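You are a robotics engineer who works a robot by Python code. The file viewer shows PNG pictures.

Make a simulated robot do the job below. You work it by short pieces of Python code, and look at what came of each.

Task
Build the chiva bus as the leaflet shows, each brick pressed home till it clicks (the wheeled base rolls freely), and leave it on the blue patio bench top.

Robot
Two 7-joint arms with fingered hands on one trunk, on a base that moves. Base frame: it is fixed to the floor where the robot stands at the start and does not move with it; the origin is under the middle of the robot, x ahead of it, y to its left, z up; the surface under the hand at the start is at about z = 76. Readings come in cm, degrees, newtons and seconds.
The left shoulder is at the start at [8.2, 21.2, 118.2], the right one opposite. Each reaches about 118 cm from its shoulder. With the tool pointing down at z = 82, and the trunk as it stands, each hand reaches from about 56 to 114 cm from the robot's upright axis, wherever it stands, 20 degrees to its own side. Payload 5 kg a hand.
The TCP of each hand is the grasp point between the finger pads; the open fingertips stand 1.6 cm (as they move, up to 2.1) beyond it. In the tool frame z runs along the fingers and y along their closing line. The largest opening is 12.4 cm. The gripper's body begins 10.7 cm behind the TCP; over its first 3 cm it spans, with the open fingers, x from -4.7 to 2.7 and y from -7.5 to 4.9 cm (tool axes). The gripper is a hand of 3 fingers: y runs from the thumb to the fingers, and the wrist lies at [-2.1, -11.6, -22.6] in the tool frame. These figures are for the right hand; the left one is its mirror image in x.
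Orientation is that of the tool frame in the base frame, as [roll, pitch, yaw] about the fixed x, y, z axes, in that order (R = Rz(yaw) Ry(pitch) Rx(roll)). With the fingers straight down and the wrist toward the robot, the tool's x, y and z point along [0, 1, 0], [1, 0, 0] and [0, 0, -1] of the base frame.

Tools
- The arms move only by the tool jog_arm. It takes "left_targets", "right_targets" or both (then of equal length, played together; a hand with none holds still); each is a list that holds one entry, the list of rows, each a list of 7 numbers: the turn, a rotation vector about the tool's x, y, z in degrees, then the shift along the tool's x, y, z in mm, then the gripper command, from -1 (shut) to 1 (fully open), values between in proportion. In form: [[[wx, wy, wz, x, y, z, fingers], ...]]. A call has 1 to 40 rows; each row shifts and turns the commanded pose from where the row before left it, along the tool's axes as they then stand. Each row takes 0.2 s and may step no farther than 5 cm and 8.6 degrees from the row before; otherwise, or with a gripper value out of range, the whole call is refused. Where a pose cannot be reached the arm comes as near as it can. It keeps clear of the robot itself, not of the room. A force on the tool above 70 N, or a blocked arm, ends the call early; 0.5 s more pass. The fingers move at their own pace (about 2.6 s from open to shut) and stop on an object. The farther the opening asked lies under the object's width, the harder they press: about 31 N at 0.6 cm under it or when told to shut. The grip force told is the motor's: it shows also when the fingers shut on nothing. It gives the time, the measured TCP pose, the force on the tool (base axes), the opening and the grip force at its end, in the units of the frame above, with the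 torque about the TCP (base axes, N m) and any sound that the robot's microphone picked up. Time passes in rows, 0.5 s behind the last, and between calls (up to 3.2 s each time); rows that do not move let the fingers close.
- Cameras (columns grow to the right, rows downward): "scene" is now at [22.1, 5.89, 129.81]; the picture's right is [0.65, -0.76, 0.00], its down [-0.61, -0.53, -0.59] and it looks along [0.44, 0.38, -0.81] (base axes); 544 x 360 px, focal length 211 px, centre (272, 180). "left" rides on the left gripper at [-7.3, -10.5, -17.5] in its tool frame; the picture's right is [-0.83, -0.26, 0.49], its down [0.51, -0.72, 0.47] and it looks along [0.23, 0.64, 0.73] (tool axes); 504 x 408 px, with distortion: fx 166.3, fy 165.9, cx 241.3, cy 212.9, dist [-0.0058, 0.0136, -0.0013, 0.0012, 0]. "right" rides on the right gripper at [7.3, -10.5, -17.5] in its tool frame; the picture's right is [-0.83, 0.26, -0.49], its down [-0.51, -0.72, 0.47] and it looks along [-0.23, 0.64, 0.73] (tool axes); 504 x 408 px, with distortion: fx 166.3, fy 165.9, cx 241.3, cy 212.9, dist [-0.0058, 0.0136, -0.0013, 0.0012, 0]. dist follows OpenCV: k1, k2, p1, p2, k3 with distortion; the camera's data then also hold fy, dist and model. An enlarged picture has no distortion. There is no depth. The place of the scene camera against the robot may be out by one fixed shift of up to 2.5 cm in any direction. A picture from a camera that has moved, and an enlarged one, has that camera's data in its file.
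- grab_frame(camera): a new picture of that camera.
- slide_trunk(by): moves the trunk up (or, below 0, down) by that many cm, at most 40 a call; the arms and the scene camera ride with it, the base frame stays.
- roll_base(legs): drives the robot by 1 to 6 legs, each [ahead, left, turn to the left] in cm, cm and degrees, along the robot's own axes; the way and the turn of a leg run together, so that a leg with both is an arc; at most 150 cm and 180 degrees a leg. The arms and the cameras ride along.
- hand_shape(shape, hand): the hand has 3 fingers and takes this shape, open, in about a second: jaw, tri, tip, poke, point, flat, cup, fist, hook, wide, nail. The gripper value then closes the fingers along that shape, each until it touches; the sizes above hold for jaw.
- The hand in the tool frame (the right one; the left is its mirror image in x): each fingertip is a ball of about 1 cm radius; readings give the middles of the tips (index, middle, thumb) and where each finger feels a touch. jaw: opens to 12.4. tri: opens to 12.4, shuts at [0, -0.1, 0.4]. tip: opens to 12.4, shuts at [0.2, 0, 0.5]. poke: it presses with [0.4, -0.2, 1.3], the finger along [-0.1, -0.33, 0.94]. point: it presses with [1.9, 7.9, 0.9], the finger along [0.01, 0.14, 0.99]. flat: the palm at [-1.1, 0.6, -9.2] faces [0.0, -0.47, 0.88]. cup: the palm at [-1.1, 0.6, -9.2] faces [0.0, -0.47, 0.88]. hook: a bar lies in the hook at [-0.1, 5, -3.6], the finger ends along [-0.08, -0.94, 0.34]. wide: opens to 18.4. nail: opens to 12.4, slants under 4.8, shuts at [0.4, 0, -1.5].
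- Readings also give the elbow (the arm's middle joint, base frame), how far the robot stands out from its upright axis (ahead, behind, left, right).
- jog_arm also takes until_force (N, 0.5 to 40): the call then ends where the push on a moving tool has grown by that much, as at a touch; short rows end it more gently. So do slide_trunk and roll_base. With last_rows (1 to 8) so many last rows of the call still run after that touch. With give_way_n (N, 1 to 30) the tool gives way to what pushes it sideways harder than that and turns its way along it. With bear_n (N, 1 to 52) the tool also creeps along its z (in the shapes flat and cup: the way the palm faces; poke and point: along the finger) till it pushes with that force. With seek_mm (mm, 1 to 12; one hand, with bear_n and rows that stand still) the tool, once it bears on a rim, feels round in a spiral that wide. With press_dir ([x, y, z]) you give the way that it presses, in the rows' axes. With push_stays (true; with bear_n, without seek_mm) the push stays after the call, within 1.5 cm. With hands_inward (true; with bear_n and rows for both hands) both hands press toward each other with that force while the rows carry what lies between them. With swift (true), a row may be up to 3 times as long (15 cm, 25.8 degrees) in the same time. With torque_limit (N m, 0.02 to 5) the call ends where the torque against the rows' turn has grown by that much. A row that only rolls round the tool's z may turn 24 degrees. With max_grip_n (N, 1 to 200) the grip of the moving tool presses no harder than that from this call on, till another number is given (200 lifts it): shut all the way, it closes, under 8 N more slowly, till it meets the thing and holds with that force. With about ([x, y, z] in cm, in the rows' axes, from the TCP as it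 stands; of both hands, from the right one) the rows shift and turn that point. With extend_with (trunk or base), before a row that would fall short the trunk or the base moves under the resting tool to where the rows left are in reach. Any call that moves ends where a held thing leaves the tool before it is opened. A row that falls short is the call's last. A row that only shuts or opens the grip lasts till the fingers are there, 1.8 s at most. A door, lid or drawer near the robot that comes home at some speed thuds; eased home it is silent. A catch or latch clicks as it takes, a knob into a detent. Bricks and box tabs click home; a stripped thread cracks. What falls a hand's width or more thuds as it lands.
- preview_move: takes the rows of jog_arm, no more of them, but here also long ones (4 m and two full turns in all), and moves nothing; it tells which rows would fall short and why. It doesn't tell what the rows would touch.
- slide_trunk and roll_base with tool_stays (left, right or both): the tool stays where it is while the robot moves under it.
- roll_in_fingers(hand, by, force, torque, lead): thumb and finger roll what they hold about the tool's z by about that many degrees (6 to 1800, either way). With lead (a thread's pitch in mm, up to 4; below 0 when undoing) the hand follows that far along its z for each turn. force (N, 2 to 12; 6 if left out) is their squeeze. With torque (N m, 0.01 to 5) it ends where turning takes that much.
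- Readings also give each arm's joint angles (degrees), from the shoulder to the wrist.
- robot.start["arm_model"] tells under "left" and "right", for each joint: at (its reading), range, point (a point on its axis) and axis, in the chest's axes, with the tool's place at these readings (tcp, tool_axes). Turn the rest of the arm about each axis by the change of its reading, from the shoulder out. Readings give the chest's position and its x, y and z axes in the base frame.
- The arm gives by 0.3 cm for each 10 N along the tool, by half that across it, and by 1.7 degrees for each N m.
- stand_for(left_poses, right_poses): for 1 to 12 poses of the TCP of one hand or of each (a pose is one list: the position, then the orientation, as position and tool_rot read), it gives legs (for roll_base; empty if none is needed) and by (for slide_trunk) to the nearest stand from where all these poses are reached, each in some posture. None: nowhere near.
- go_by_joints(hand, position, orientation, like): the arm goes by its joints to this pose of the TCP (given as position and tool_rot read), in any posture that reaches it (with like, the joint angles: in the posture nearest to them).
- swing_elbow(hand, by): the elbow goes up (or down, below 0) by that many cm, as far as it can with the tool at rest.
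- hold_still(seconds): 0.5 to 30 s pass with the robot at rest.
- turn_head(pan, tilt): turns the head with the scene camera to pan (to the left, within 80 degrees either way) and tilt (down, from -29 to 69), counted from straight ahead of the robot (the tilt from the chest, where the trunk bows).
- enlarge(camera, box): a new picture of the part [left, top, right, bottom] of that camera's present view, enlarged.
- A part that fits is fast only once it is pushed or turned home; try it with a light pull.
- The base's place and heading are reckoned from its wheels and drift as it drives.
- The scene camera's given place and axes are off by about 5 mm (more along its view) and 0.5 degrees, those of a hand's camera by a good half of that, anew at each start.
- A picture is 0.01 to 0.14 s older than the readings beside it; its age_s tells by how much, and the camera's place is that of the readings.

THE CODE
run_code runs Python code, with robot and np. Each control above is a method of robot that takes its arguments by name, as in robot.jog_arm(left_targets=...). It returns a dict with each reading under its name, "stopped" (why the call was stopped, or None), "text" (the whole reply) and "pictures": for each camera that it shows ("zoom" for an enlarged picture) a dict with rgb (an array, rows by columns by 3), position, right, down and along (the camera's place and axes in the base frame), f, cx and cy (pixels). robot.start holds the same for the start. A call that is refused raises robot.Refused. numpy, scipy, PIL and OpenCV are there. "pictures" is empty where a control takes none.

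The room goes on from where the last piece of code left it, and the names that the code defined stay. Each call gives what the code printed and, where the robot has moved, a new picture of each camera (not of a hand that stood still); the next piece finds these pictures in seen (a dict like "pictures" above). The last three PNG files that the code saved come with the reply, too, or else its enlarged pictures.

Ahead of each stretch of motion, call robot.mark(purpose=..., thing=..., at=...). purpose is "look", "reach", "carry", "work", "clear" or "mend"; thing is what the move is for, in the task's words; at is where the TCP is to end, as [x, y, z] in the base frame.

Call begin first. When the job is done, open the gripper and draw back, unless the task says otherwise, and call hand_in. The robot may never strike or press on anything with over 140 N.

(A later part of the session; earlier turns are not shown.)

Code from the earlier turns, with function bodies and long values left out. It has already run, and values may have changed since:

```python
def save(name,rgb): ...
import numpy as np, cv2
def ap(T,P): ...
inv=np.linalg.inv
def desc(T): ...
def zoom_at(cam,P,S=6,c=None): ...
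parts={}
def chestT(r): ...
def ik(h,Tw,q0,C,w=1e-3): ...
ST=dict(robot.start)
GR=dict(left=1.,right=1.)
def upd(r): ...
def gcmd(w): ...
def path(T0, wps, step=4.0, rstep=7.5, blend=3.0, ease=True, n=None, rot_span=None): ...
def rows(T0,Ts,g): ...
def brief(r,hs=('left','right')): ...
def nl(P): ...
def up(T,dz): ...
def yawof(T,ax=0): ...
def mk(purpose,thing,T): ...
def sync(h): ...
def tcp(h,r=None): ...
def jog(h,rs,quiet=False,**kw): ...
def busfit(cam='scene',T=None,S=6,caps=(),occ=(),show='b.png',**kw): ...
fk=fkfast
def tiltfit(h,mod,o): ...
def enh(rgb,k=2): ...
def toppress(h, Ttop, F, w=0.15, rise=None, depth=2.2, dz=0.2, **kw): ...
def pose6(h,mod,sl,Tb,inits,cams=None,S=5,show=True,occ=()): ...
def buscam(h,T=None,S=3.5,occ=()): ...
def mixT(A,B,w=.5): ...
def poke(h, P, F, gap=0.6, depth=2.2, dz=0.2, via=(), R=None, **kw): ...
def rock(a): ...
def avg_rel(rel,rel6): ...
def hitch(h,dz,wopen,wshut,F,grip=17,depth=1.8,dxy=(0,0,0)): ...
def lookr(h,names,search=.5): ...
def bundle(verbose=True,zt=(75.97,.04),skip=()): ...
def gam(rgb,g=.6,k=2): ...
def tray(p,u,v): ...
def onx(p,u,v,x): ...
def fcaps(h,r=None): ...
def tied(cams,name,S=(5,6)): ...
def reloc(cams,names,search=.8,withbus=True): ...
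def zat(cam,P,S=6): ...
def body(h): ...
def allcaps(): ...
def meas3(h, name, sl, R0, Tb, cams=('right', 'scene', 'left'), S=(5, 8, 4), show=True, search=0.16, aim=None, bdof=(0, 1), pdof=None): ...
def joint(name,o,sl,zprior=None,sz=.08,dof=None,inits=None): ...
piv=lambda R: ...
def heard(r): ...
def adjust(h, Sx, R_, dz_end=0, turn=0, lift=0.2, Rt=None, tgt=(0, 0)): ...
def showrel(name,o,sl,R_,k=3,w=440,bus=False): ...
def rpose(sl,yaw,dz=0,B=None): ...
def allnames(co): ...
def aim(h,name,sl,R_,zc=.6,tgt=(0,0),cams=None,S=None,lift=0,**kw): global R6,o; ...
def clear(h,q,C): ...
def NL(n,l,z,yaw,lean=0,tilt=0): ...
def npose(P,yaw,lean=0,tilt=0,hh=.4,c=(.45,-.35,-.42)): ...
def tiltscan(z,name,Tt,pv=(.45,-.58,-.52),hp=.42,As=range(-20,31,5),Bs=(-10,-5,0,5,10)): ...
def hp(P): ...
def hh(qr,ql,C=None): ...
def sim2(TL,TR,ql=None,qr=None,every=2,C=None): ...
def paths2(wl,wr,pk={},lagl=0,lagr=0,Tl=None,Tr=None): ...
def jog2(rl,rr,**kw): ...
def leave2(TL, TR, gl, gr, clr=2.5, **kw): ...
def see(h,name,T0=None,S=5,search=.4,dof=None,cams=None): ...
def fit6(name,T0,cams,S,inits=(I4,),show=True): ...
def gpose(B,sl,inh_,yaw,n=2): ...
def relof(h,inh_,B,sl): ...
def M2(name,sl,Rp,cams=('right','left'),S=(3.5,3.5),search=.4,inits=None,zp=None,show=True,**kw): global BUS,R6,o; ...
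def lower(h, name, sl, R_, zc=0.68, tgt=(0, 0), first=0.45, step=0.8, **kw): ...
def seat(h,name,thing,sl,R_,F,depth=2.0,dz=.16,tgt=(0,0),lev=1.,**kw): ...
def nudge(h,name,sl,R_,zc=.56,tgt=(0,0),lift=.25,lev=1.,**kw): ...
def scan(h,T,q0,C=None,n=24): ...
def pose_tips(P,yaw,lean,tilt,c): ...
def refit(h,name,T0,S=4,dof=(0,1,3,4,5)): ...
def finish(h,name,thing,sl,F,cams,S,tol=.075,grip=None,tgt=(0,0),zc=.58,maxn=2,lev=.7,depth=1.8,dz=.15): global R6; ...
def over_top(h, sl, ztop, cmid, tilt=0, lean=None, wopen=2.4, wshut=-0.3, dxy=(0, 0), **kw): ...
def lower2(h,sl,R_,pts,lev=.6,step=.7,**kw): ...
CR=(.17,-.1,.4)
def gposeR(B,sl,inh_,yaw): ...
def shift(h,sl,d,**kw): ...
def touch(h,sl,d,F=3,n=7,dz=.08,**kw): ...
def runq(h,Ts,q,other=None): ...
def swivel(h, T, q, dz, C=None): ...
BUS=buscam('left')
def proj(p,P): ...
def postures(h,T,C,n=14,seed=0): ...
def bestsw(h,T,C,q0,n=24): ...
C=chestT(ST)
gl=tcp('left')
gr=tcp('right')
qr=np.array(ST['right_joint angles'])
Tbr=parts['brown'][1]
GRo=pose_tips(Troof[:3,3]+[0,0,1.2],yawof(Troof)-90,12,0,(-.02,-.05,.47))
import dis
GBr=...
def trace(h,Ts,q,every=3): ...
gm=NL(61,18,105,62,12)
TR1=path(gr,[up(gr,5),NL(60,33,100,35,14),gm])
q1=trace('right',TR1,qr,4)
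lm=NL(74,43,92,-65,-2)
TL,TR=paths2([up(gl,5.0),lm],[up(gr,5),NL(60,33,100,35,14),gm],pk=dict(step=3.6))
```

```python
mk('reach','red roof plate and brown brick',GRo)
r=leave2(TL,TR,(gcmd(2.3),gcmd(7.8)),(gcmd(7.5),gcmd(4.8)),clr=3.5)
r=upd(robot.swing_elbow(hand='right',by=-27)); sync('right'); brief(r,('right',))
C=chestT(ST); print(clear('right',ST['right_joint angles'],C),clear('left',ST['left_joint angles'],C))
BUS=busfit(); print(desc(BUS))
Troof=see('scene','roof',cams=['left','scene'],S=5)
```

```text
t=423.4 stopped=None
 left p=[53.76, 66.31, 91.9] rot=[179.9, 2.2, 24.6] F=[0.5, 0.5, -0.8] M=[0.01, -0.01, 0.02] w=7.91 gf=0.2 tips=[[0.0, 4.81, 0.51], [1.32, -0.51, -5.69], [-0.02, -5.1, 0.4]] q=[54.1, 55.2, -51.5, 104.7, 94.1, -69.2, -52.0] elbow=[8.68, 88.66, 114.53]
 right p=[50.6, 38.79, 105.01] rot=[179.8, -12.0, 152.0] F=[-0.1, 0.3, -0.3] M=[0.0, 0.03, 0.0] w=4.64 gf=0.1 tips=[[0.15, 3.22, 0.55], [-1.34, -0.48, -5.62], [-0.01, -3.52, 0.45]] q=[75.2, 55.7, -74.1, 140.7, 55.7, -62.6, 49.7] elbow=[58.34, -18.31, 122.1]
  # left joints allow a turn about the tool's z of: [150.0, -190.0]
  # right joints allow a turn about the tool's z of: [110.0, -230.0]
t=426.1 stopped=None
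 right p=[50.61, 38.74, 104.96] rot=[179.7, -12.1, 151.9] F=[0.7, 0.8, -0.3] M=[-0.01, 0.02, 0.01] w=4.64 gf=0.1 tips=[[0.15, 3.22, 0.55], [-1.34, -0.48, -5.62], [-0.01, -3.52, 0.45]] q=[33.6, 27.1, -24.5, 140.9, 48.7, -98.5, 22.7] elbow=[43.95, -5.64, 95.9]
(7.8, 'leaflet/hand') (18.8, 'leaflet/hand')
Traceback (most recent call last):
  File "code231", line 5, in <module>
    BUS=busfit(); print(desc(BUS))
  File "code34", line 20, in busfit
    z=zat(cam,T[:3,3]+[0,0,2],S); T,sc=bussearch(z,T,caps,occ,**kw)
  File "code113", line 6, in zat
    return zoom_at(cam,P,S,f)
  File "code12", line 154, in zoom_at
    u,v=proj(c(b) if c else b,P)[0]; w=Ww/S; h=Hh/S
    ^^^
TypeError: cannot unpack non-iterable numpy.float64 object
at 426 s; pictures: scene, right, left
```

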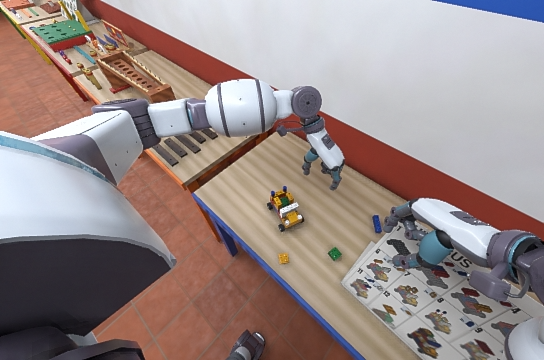

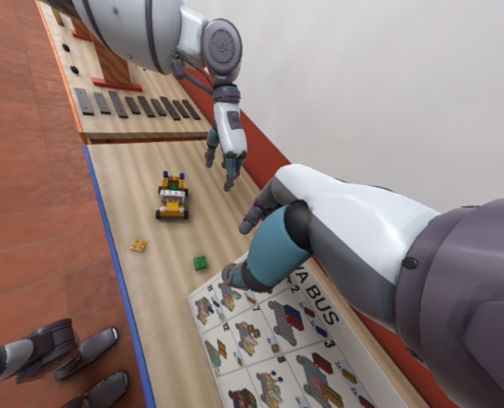

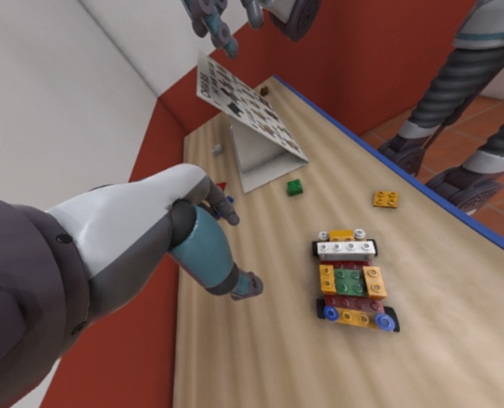

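```python
import types,gc,linecache
def gnames(code):
    s={i.argval for i in dis.get_instructions(code) if i.opname=='LOAD_GLOBAL'}
    for k in code.co_consts:
        if isinstance(k,types.CodeType): s|=gnames(k)
    return s
fs={k:v for k,v in list(globals().items()) if isinstance(v,types.FunctionType)}
use={}
for k,f in fs.items():
    for nme in gnames(f.__code__): use.setdefault(nme,[]).append(k)
print('proj used by',use.get('proj'))
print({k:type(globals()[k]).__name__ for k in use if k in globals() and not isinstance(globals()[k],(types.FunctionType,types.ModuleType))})
for k in('shift','touch','trace','swivel','postures','runq','lower2','gposeR','bestsw'): print(k,use.get(k))
print([ (o_.__code__.co_filename) for o_ in gc.get_objects() if isinstance(o_,types.FunctionType) and o_.__name__=='proj'])
print([ (o_.co_filename) for o_ in gc.get_objects() if isinstance(o_,types.CodeType) and o_.co_name=='proj'])
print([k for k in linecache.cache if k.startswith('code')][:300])
```

```text
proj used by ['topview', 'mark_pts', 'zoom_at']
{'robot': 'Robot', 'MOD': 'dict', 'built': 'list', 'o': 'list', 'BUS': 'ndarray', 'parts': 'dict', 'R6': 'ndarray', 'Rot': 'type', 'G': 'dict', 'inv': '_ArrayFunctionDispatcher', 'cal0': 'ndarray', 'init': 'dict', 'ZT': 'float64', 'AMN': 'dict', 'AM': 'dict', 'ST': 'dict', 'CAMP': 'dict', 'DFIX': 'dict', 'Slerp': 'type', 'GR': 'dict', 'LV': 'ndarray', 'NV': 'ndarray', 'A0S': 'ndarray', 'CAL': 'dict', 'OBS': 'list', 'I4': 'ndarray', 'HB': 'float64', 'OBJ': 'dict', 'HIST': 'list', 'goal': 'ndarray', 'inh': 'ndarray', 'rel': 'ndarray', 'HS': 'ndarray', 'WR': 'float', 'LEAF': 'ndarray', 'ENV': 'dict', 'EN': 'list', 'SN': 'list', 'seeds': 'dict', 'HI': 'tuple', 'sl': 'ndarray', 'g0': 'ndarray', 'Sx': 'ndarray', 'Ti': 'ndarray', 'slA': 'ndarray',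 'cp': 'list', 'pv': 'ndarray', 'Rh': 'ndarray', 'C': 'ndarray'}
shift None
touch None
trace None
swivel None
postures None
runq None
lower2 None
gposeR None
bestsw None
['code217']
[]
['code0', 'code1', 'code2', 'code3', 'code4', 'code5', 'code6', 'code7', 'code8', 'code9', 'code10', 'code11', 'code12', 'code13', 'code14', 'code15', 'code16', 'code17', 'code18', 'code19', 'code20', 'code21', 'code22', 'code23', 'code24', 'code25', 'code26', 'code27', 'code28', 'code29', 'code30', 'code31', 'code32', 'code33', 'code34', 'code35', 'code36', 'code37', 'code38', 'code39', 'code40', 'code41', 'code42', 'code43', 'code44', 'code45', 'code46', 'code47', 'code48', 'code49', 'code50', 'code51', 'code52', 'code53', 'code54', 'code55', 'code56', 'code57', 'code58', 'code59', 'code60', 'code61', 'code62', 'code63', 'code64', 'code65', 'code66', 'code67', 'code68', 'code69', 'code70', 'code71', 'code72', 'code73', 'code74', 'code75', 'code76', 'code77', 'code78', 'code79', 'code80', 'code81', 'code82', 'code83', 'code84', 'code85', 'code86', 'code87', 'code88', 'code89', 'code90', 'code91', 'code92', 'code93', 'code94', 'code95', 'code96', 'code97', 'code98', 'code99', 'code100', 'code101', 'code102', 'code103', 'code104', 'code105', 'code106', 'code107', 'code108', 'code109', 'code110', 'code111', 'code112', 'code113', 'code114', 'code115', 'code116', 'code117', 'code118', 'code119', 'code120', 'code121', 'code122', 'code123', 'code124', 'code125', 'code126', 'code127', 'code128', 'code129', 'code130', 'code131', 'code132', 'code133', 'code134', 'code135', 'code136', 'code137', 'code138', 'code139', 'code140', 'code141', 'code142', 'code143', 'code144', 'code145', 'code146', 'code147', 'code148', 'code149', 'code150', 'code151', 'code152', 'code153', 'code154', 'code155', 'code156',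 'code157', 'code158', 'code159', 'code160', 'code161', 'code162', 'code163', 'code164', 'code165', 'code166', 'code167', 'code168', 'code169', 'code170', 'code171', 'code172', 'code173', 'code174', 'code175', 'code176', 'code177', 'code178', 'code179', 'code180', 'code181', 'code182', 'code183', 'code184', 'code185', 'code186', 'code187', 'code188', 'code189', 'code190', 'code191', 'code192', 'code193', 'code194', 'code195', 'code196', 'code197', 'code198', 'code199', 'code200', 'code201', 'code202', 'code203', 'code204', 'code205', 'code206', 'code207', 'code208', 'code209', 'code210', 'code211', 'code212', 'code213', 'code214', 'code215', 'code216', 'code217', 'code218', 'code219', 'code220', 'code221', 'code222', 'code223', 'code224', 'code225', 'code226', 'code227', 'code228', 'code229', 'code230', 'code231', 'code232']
at 426 s; pictures: none, as the robot has not moved
```

```python
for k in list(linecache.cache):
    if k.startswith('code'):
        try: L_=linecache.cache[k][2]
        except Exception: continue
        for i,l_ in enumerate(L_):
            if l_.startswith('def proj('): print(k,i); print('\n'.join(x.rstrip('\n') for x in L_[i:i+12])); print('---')
print([ (i.opname,i.argrepr) for i in dis.get_instructions(zoom_at) if i.opname.startswith(('LOAD','STORE'))][:60])
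```

```text
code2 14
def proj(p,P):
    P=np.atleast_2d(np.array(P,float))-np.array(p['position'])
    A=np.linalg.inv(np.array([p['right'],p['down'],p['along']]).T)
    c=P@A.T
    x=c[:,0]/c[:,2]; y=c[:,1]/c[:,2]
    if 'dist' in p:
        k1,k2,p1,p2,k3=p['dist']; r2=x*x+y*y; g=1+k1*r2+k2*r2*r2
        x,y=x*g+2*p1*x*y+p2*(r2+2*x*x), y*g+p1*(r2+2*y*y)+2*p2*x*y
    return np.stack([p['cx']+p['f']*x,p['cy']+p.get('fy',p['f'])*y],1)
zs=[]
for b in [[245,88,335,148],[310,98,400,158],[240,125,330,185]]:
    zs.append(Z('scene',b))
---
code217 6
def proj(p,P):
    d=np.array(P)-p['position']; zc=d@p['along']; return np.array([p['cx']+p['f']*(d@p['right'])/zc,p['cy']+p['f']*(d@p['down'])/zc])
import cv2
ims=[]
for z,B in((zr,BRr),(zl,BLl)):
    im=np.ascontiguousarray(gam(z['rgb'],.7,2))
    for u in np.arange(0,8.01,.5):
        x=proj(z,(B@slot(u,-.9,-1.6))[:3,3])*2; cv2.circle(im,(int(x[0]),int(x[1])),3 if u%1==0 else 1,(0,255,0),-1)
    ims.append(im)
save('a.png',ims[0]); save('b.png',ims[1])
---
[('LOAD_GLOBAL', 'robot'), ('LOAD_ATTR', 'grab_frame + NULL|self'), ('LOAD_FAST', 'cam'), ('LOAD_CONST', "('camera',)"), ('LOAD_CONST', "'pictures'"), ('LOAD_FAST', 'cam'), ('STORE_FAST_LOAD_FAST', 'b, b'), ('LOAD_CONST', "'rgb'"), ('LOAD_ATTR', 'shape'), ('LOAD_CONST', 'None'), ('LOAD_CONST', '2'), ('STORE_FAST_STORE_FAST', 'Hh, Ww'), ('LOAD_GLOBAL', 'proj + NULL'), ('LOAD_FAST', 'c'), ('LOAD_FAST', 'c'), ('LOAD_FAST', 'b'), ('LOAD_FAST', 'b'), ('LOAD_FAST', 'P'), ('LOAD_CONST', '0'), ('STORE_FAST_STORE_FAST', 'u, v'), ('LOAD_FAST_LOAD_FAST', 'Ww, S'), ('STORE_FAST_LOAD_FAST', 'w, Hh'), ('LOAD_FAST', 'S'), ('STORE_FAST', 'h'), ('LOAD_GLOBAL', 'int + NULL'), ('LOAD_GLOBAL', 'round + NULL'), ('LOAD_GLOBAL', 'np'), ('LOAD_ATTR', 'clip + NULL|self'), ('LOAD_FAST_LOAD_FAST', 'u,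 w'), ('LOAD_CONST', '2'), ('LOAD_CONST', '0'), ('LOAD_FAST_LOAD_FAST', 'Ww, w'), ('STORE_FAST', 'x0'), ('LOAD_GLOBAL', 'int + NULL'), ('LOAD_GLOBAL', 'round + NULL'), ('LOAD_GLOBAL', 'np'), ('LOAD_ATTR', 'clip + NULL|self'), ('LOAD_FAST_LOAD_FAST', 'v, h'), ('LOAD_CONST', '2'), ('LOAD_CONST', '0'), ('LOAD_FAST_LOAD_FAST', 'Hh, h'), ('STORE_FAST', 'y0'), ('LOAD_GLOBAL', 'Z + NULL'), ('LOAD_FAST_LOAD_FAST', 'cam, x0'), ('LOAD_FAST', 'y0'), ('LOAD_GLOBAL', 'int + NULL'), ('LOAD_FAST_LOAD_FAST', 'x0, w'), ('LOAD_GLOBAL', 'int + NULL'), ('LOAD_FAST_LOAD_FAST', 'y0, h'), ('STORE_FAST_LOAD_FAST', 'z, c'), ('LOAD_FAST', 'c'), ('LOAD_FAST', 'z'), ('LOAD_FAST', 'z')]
at 426 s; pictures: none, as the robot has not moved
```

```python
exec('\n'.join(x.rstrip('\n') for x in linecache.cache['code2'][2][14:23]))
BUS=busfit(); print(desc(BUS)); BUS=buscam('left')
Troof=see('scene','roof',cams=['scene','right'],S=5); print(Troof is not None and desc(Troof))
Troof=parts['roof'][1]
GRo=pose_tips(Troof[:3,3]+[0,0,1.2],yawof(Troof)-90,12,0,(-.02,-.05,.47))
gl=tcp('left'); gr=tcp('right')
wr_=[NL(58,-4,106,78,10),NL(56,-22,103,83,6),up(GBr,16),up(GBr,3)]
TL,TR=paths2([up(GRo,9),up(GRo,2.5)],wr_,lagl=3); print(len(TL))
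_=sim2(TL,TR,every=3); q2=trace('right',TR,np.array(ST['right_joint angles']),4)
```

```text
bus p=[42.058 66.996 79.174] rpy=[0.00 0.00 -91.38] [np.float64(0.67), np.float64(0.67), np.float64(0.67), np.float64(0.67)]
p=[42.058 66.996 79.174] rpy=[0.00 0.00 -91.38]
bus left p=[41.945 67.130 79.174] rpy=[0.00 0.00 -91.63] 0.63
scene roof p=[76.608 40.656 75.971] rpy=[0.00 0.00 -5.21] 0.1 d [-0.09  0.59] | free z: 0.09
right roof hidden
p=[76.608 40.656 75.971] rpy=[0.00 0.00 -5.21]
19
0 [54. 66. 92.] [ 51.  37. 105.] e 0.0 0.0 [(18.9, 'leaflet/hand'), (8.1, 'leaflet/hand'), (22.6, 'hand/hand')]
3 [55. 65. 92.] [ 54.  26. 106.] e 0.0 0.0 [(17.6, 'leaflet/hand'), (9.5, 'leaflet/hand'), (32.1, 'hand/hand')]
6 [60. 59. 90.] [ 56.  14. 106.] e 0.0 0.0 [(11.0, 'leaflet/hand'), (10.5, 'leaflet/hand'), (36.7, 'hand/hand')]
9 [66. 52. 89.] [ 59.   3. 104.] e 0.0 0.0 [(7.3, 'leaflet/hand'), (10.5, 'leaflet/hand'), (41.0, 'hand/hand')]
12 [71. 46. 88.] [60. -6. 98.] e 0.0 0.0 [(8.3, 'leaflet/hand'), (9.4, 'right wall/fa'), (43.9, 'hand/hand')]
15 [76. 40. 86.] [ 61. -11.  89.] e 0.0 0.0 [(6.4, 'back wall/wr'), (5.7, 'right wall/wr'), (43.2, 'ua/ua')]
18 [77. 40. 80.] [ 61. -11.  81.] e 0.0 0.0 [(6.0, 'leaflet/fa'), (5.7, 'right wall/wr'), (42.2, 'ua/ua')]
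worst [(6.0, 'leaflet/fa'), (5.7, 'right wall/wr'), (22.6, 'hand/hand')] [ 64.  15. -65.  71.  84. -68. -82.] [-11.  36.  33. 105.  80. -92. -71.]
  0 [61. 16.] 105 0.0 [ 33.  29. -22. 141.  52. -98.  21.] (8.1, 'leaflet/hand') [ 38. -23.] 96
  4 [59.  1.] 106 0.0 [ 20.  42.   2. 140.  76. -94.  -2.] (9.9, 'leaflet/hand') [ 29. -33.] 100
  8 [ 57. -14.] 104 0.0 [  5.  45.  25. 132.  88. -99. -27.] (10.5, 'leaflet/hand') [ 20. -36.] 102
  12 [ 54. -27.] 98 0.0 [  -7.   43.   38.  120.   89. -100.  -51.] (9.4, 'right wall/fa') [ 12. -35.] 103
  16 [ 53. -32.] 85 0.0 [-11.  37.  35. 109.  82. -94. -68.] (5.7, 'right wall/wr') [  9. -32.] 100
  18 [ 53. -32.] 81 0.0 [-11.  36.  33. 105.  80. -92. -71.] (5.7, 'right wall/wr') [  9. -31.] 100
  worst (5.7, 'right wall/wr')
at 426 s; pictures: b.png, scene_m.png
```

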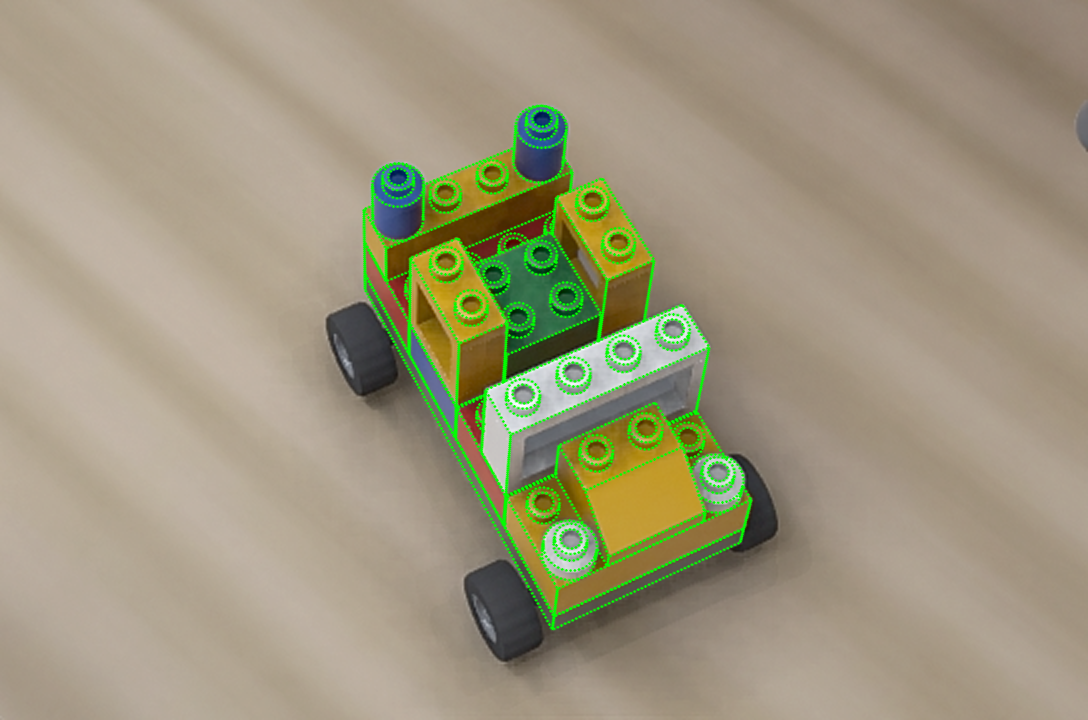

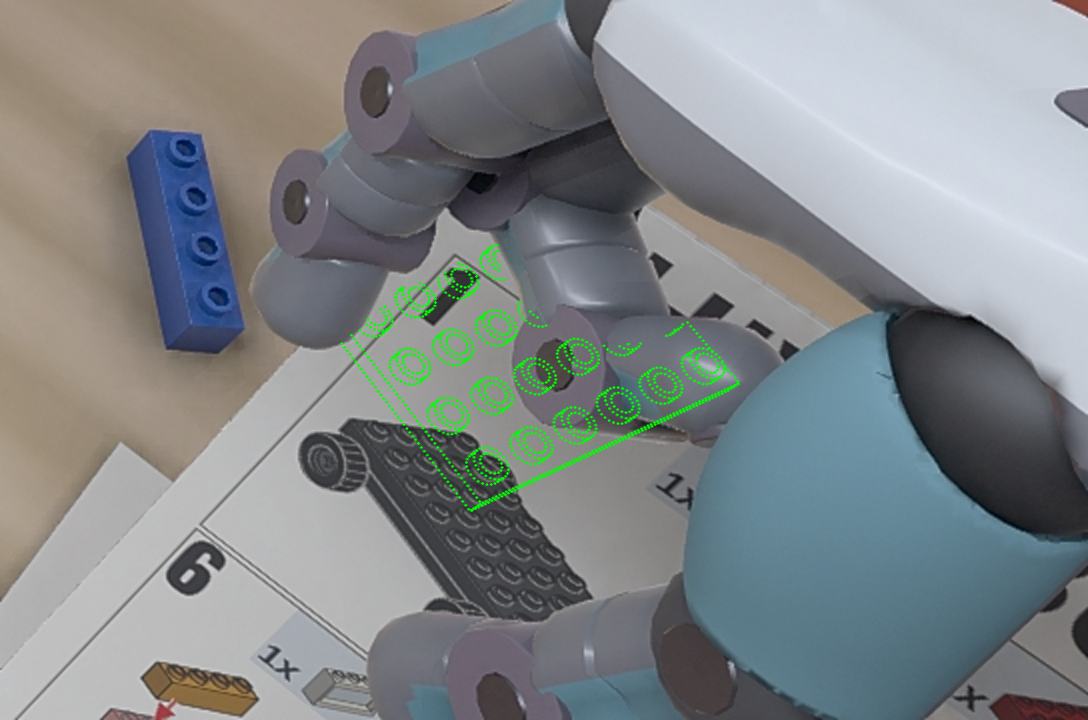

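```python
k=11
r=jog2(rows(gl,TL[:k],GR['left']),rows(gr,TR[:k],GR['right']))
C=chestT(ST); print(clear('right',ST['right_joint angles'],C),clear('left',ST['left_joint angles'],C))
T1=see('left','roof',cams=['left'],S=4,search=.6)
T2=see('right','brown',cams=['right'],S=6,search=.6)
```

```text
t=428.8 stopped=None
 left p=[67.93, 50.28, 88.47] rot=[179.3, -6.3, 5.7] F=[1.0, -0.8, 0.3] M=[-0.04, 0.0, -0.01] w=7.91 gf=0.0 tips=[[0.0, 4.81, 0.51], [1.32, -0.51, -5.69], [-0.01, -4.96, 0.36]] q=[62.4, 31.9, -60.2, 91.4, 86.1, -70.9, -63.7] elbow=[25.66, 79.09, 109.19]
 right p=[60.19, -0.33, 102.91] rot=[-179.9, -6.0, 173.2] F=[0.1, -0.3, -1.0] M=[-0.06, -0.01, 0.0] w=4.64 gf=0.0 tips=[[0.15, 3.22, 0.55], [-1.34, -0.48, -5.62], [-0.01, -3.52, 0.45]] q=[-4.6, 48.9, 33.0, 125.2, 92.3, -96.0, -40.0] elbow=[27.34, -30.47, 105.63]
  # left joints allow a turn about the tool's z of: [140.0, -200.0]
  # right joints allow a turn about the tool's z of: [70.0, -160.0]
(10.4, 'leaflet/hand') (7.6, 'leaflet/hand')
left roof p=[76.620 40.370 75.971] rpy=[0.00 0.00 -6.66] 0.59 d [-0.07  0.3 ] | free z: -0.17
right brown p=[60.299 -10.981 75.971] rpy=[0.00 0.00 172.79] 0.65 d [-0.02  0.21] | free z: 0.00
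at 429 s; pictures: scene, right, left, left_m.png, right_m.png
```

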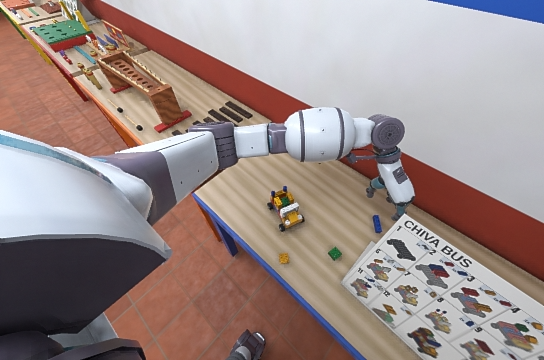

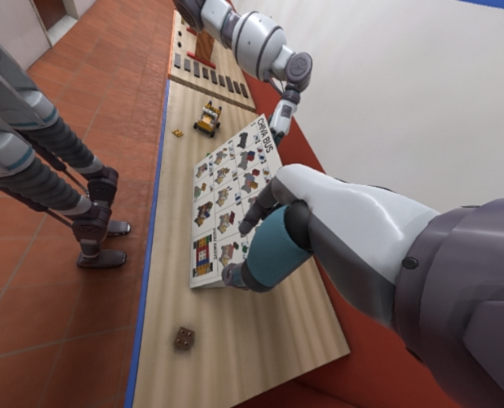

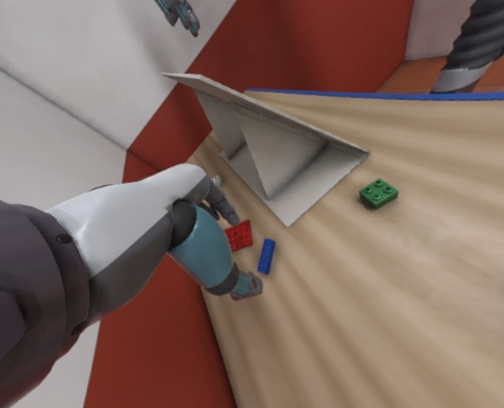

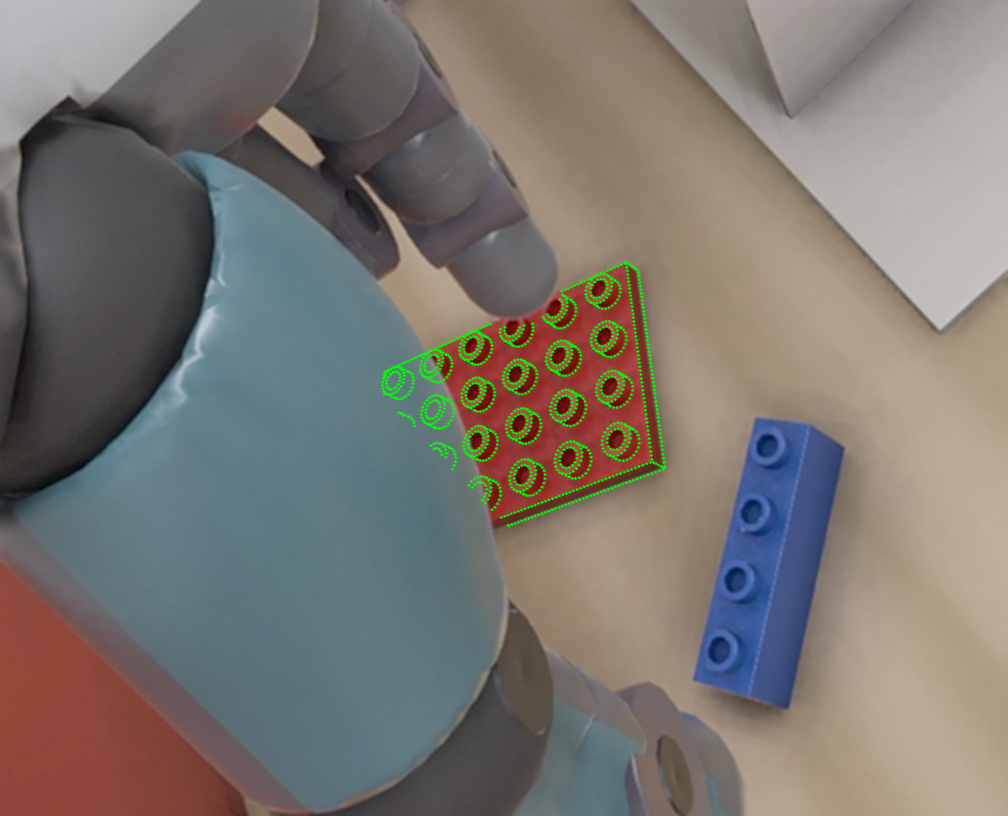

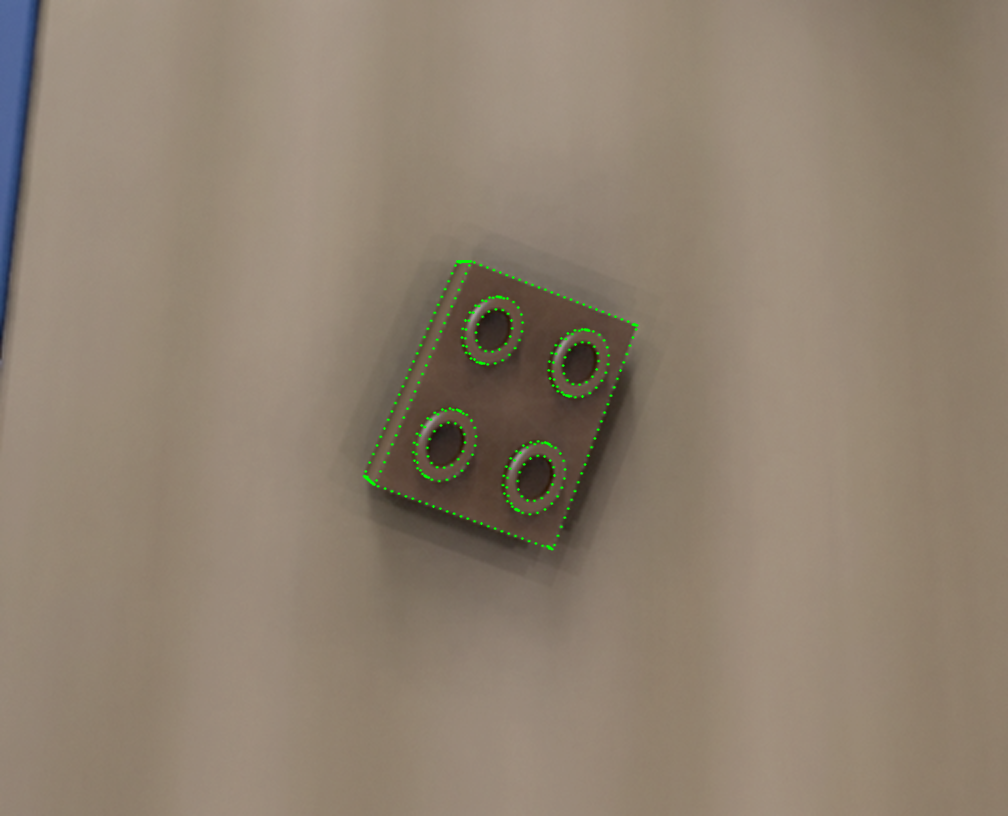

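```python
parts['roof'][1]=T1; parts['brown'][1]=T2; Troof=T1; Tbr=T2
GRo=pose_tips(Troof[:3,3]+[0,0,1.2],yawof(Troof)-90,12,0,(-.02,-.05,.47))
GBr=pose_tips(Tbr[:3,3]+[0,0,1.8],yawof(Tbr)-90,4,0,CR)
gl=tcp('left'); gr=tcp('right')
TL,TR=paths2([up(GRo,7),up(GRo,.9)],[up(GBr,15),up(GBr,.7)],pk=dict(step=3)); print(len(TL))
_=sim2(TL,TR,every=4)
r=jog2(rows(gl,TL,GR['left']),rows(gr,TR,GR['right']))
C=chestT(ST); print(clear('right',ST['right_joint angles'],C),clear('left',ST['left_joint angles'],C))
T1=see('left','roof',cams=['left'],S=3,search=.4)
T2=see('right','brown',cams=['right'],S=5,search=.4)
```

```text
12
0 [68. 50. 88.] [ 60.  -1. 102.] e 0.0 0.0 [(7.8, 'leaflet/hand'), (10.2, 'leaflet/hand'), (42.7, 'hand/hand')]
4 [73. 44. 86.] [60. -9. 95.] e 0.0 0.0 [(8.0, 'back wall/wr'), (7.5, 'right wall/wr'), (45.0, 'ua/ua')]
8 [77. 40. 82.] [ 61. -11.  84.] e 0.0 0.0 [(6.3, 'back wall/wr'), (6.1, 'right wall/wr'), (42.9, 'ua/ua')]
11 [77. 40. 79.] [ 61. -11.  79.] e 0.0 0.0 [(5.9, 'leaflet/fa'), (5.6, 'leaflet/hand'), (42.2, 'ua/ua')]
worst [(5.9, 'leaflet/fa'), (5.6, 'leaflet/hand'), (42.2, 'ua/ua')] [ 63.  14. -65.  69.  84. -67. -84.] [-12.  37.  30. 103.  80. -87. -73.]
t=431.7 stopped=None
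 left p=[76.64, 40.32, 78.79] rot=[-180.0, -12.2, -6.9] F=[-0.3, 0.6, -0.8] M=[-0.02, 0.0, -0.01] w=7.91 gf=0.1 tips=[[0.0, 4.81, 0.51], [1.32, -0.51, -5.69], [-0.01, -4.96, 0.36]] q=[63.1, 14.7, -64.4, 69.5, 83.7, -67.4, -84.3] elbow=[34.13, 67.9, 105.86]
 right p=[60.38, -10.94, 78.77] rot=[-179.9, -4.2, 172.7] F=[0.0, -0.1, -0.3] M=[0.0, -0.01, 0.04] w=4.64 gf=0.3 tips=[[0.15, 3.22, 0.55], [-1.34, -0.48, -5.62], [-0.01, -3.52, 0.45]] q=[-12.5, 37.3, 30.1, 104.1, 80.2, -87.2, -72.6] elbow=[18.43, -26.6, 100.41]
  # left joints allow a turn about the tool's z of: [120.0, -230.0]
  # right joints allow a turn about the tool's z of: [110.0, -140.0]
(5.6, 'leaflet/hand') (5.9, 'leaflet/fa')
left roof p=[76.613 40.483 75.971] rpy=[0.00 0.00 -6.62] 0.71 d [-0.01  0.11] | free z: -0.12
right brown p=[60.336 -11.060 75.971] rpy=[0.00 0.00 172.73] 0.71 d [ 0.04 -0.08] | free z: -0.10
at 432 s; pictures: scene, right, left, left_m.png, right_m.png
```

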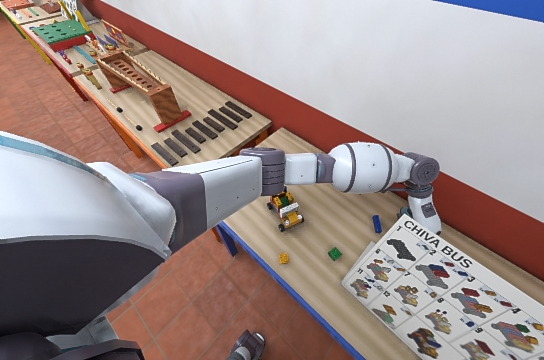

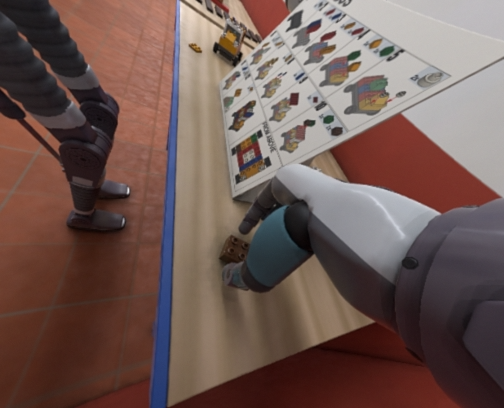

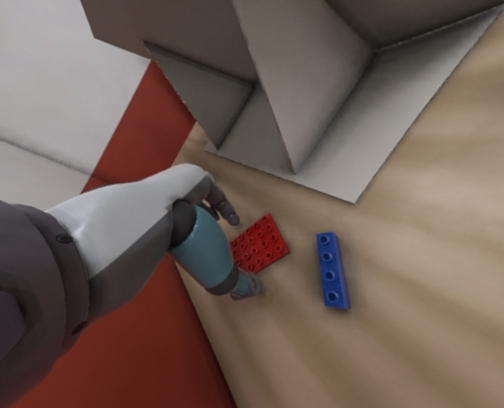

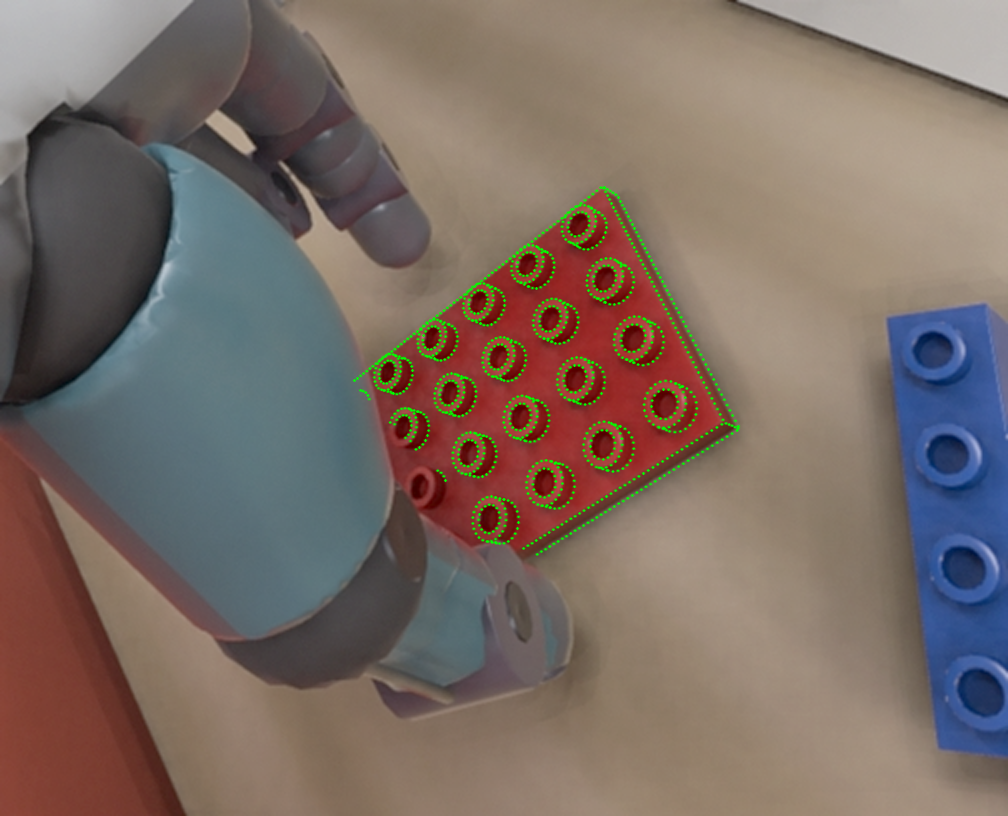

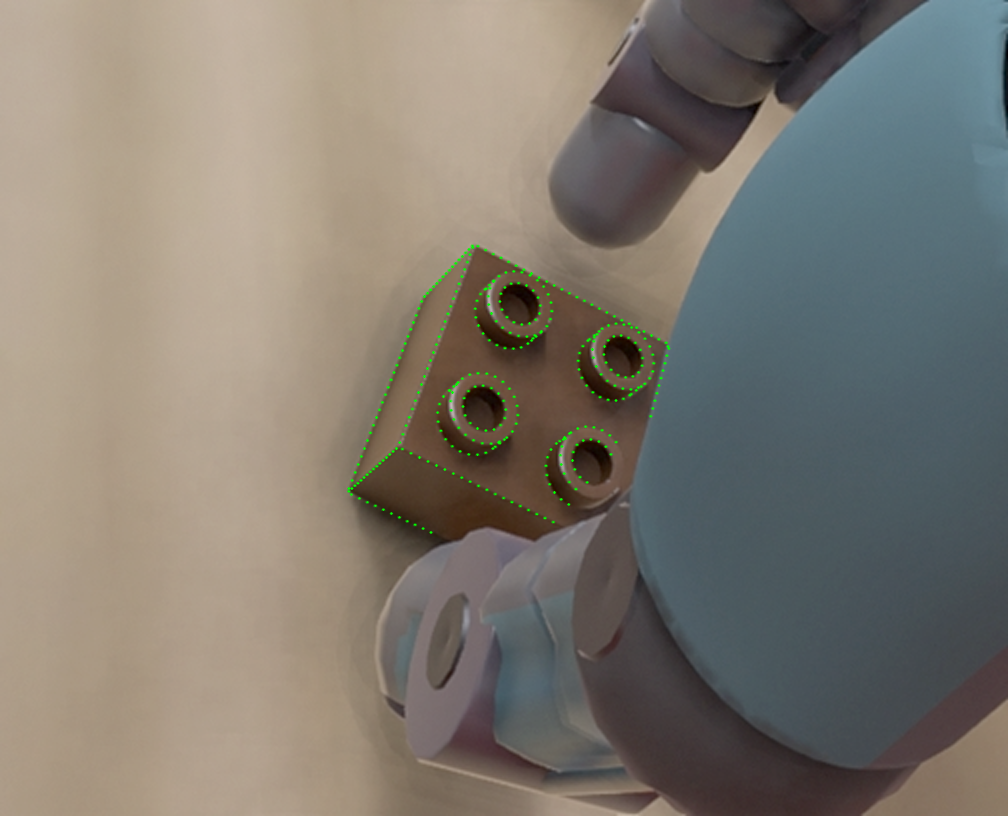

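```python
parts['roof'][1]=T1; parts['brown'][1]=T2; Troof=T1; Tbr=T2
def rectleaf(box,S=None):
    z=robot.enlarge(camera='right',box=box)['pictures']['zoom']; return z
z1=rectleaf([222,110,312,190]); z2=rectleaf([265,60,365,150]); z3=rectleaf([325,40,445,135])
save('a.png',np.rot90(gam(z1['rgb'],.75,2),1)); save('b.png',np.rot90(gam(z2['rgb'],.75,2),1)); save('c.png',np.rot90(gam(z3['rgb'],.75,2),1))
```

```text
at 432 s; pictures: a.png, b.png, c.png
```

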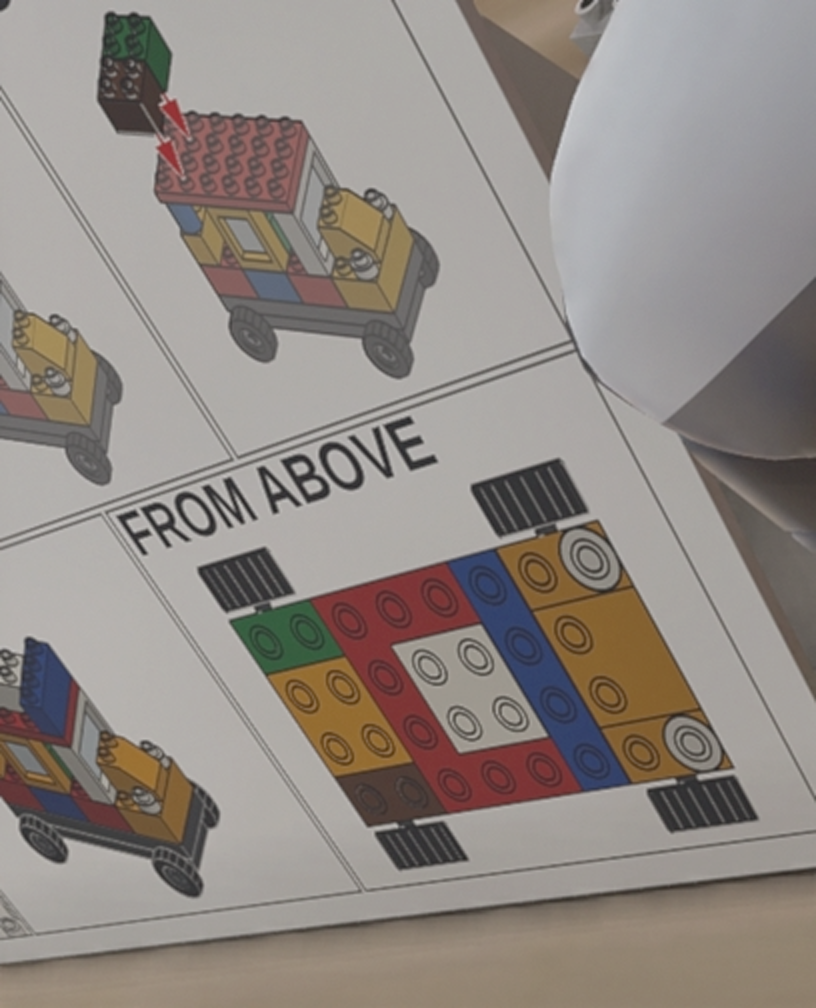

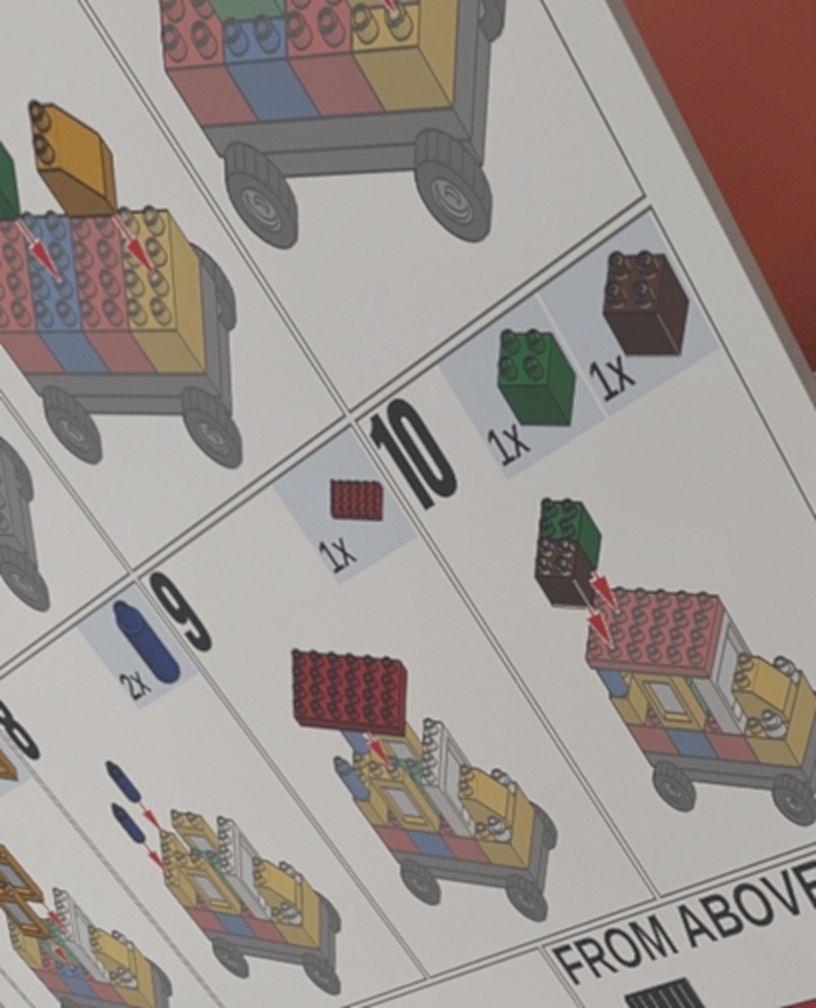

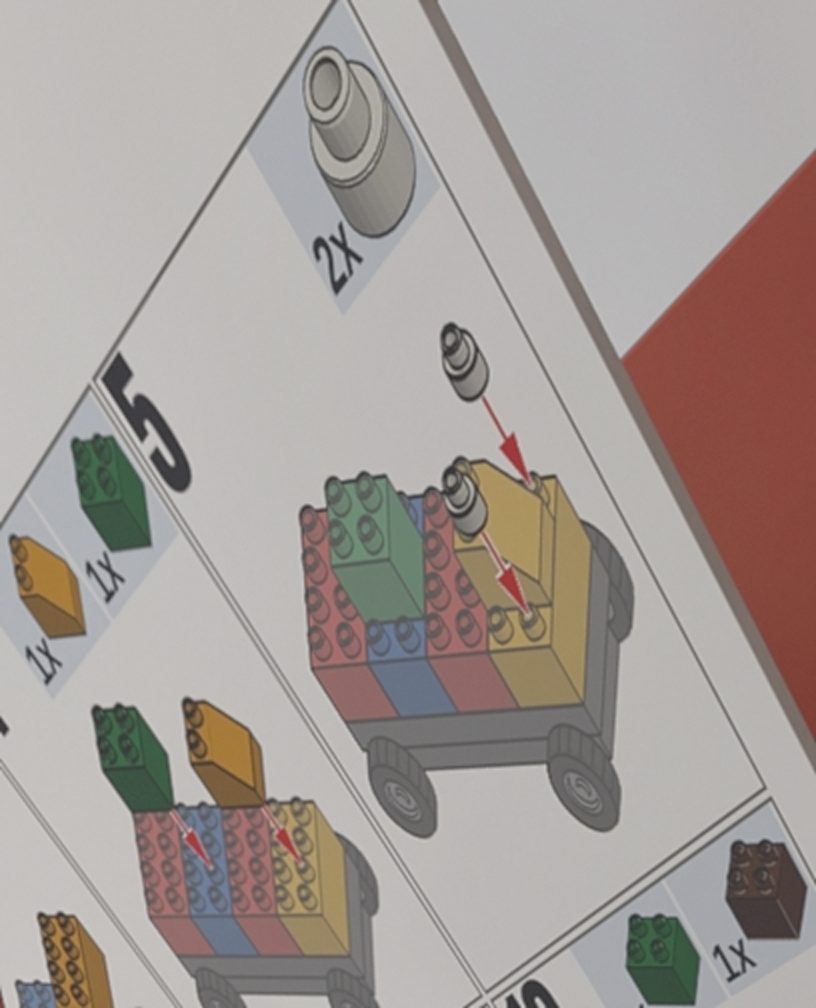

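```python
GBr=pose_tips(Tbr[:3,3]+[0,0,1.78],yawof(Tbr)-90,4,0,(.12,-.1,.43)); gr=tcp('right')
mk('reach','brown brick',GBr)
r=jog('right',rows(gr,[GBr],GR['right'])+[[0,0,0,0,0,0,gcmd(1.7)]]*2,max_grip_n=16)
T2=see('right','brown',cams=['right'],S=5,search=.4); inhR=inv(tcp('right'))@T2; print(desc(inhR))
GRo=pose_tips(Troof[:3,3]+[0,0,1.2],yawof(Troof)-90,12,0,(-.02,-.03,.47)); gl=tcp('left')
mk('reach','red roof plate',GRo)
r=jog('left',rows(gl,[up(GRo,.5),up(GRo,.25)]+[up(GRo,.25-.12*k) for k in range(1,9)],gcmd(7.4)),until_force=3)
g=tcp('left'); print(np.round([ap(inv(Troof)@g,np.array(f)) for f in ST['left_fingertips']],2))
```

```text
t=433.4 stopped=None
 right p=[60.39, -10.9, 78.02] rot=[-179.9, -4.1, 172.7] F=[-0.4, 0.3, -0.5] M=[0.04, -0.01, -0.01] w=2.94 gf=16.1 tips=[[0.14, 2.31, 0.41], [-1.19, -0.41, -6.66], [-0.02, -2.27, 0.31]] q=[-12.3, 37.1, 29.7, 103.5, 79.9, -86.8, -73.1] elbow=[18.58, -26.62, 100.47]
  # right_touch: [[0.09, 1.62, 0.43], -, [-0.03, -1.47, 0.25]]
  # right joints allow a turn about the tool's z of: [110.0, -140.0]
right brown p=[60.297 -10.979 75.971] rpy=[0.00 0.00 174.32] 0.67 d [-0.04  0.08] | free z: -0.14
p=[-0.071 -0.021 2.149] rpy=[179.86 -4.09 -1.65]
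t=435.3 stopped=stopped in row 7 (left hand): the force on the tool changed by as much as was asked; the commanded pose now lies on the row's line, as far along as the tool got
 left p=[76.45, 40.36, 77.69] rot=[-179.9, -11.9, -6.5] F=[-0.7, 0.5, 0.3] M=[-0.04, -0.02, -0.04] w=7.42 gf=0.0 tips=[[0.07, 4.7, 0.47], [1.33, -0.41, -5.63], [-0.01, -4.77, 0.42]] q=[62.5, 14.5, -64.4, 68.7, 83.5, -67.1, -84.7] elbow=[34.39, 67.8, 105.53]
  # left_touch: [[-0.37, 5.06, 1.62], -, -]
  # right_touch: [[0.09, 1.54, 0.42], -, [0.05, -1.48, 0.26]]
  # left joints allow a turn about the tool's z of: [120.0, -240.0]
  # stopped in row 7 (left hand): the force on the tool changed by as much as was asked; the commanded pose now lies on the row's line, as far along as the tool got
[[-0.11 -4.72  1.33]
 [-0.13  0.37  7.57]
 [-0.2   4.75  1.38]]
at 435 s; pictures: scene, right, left, right_m.png
```

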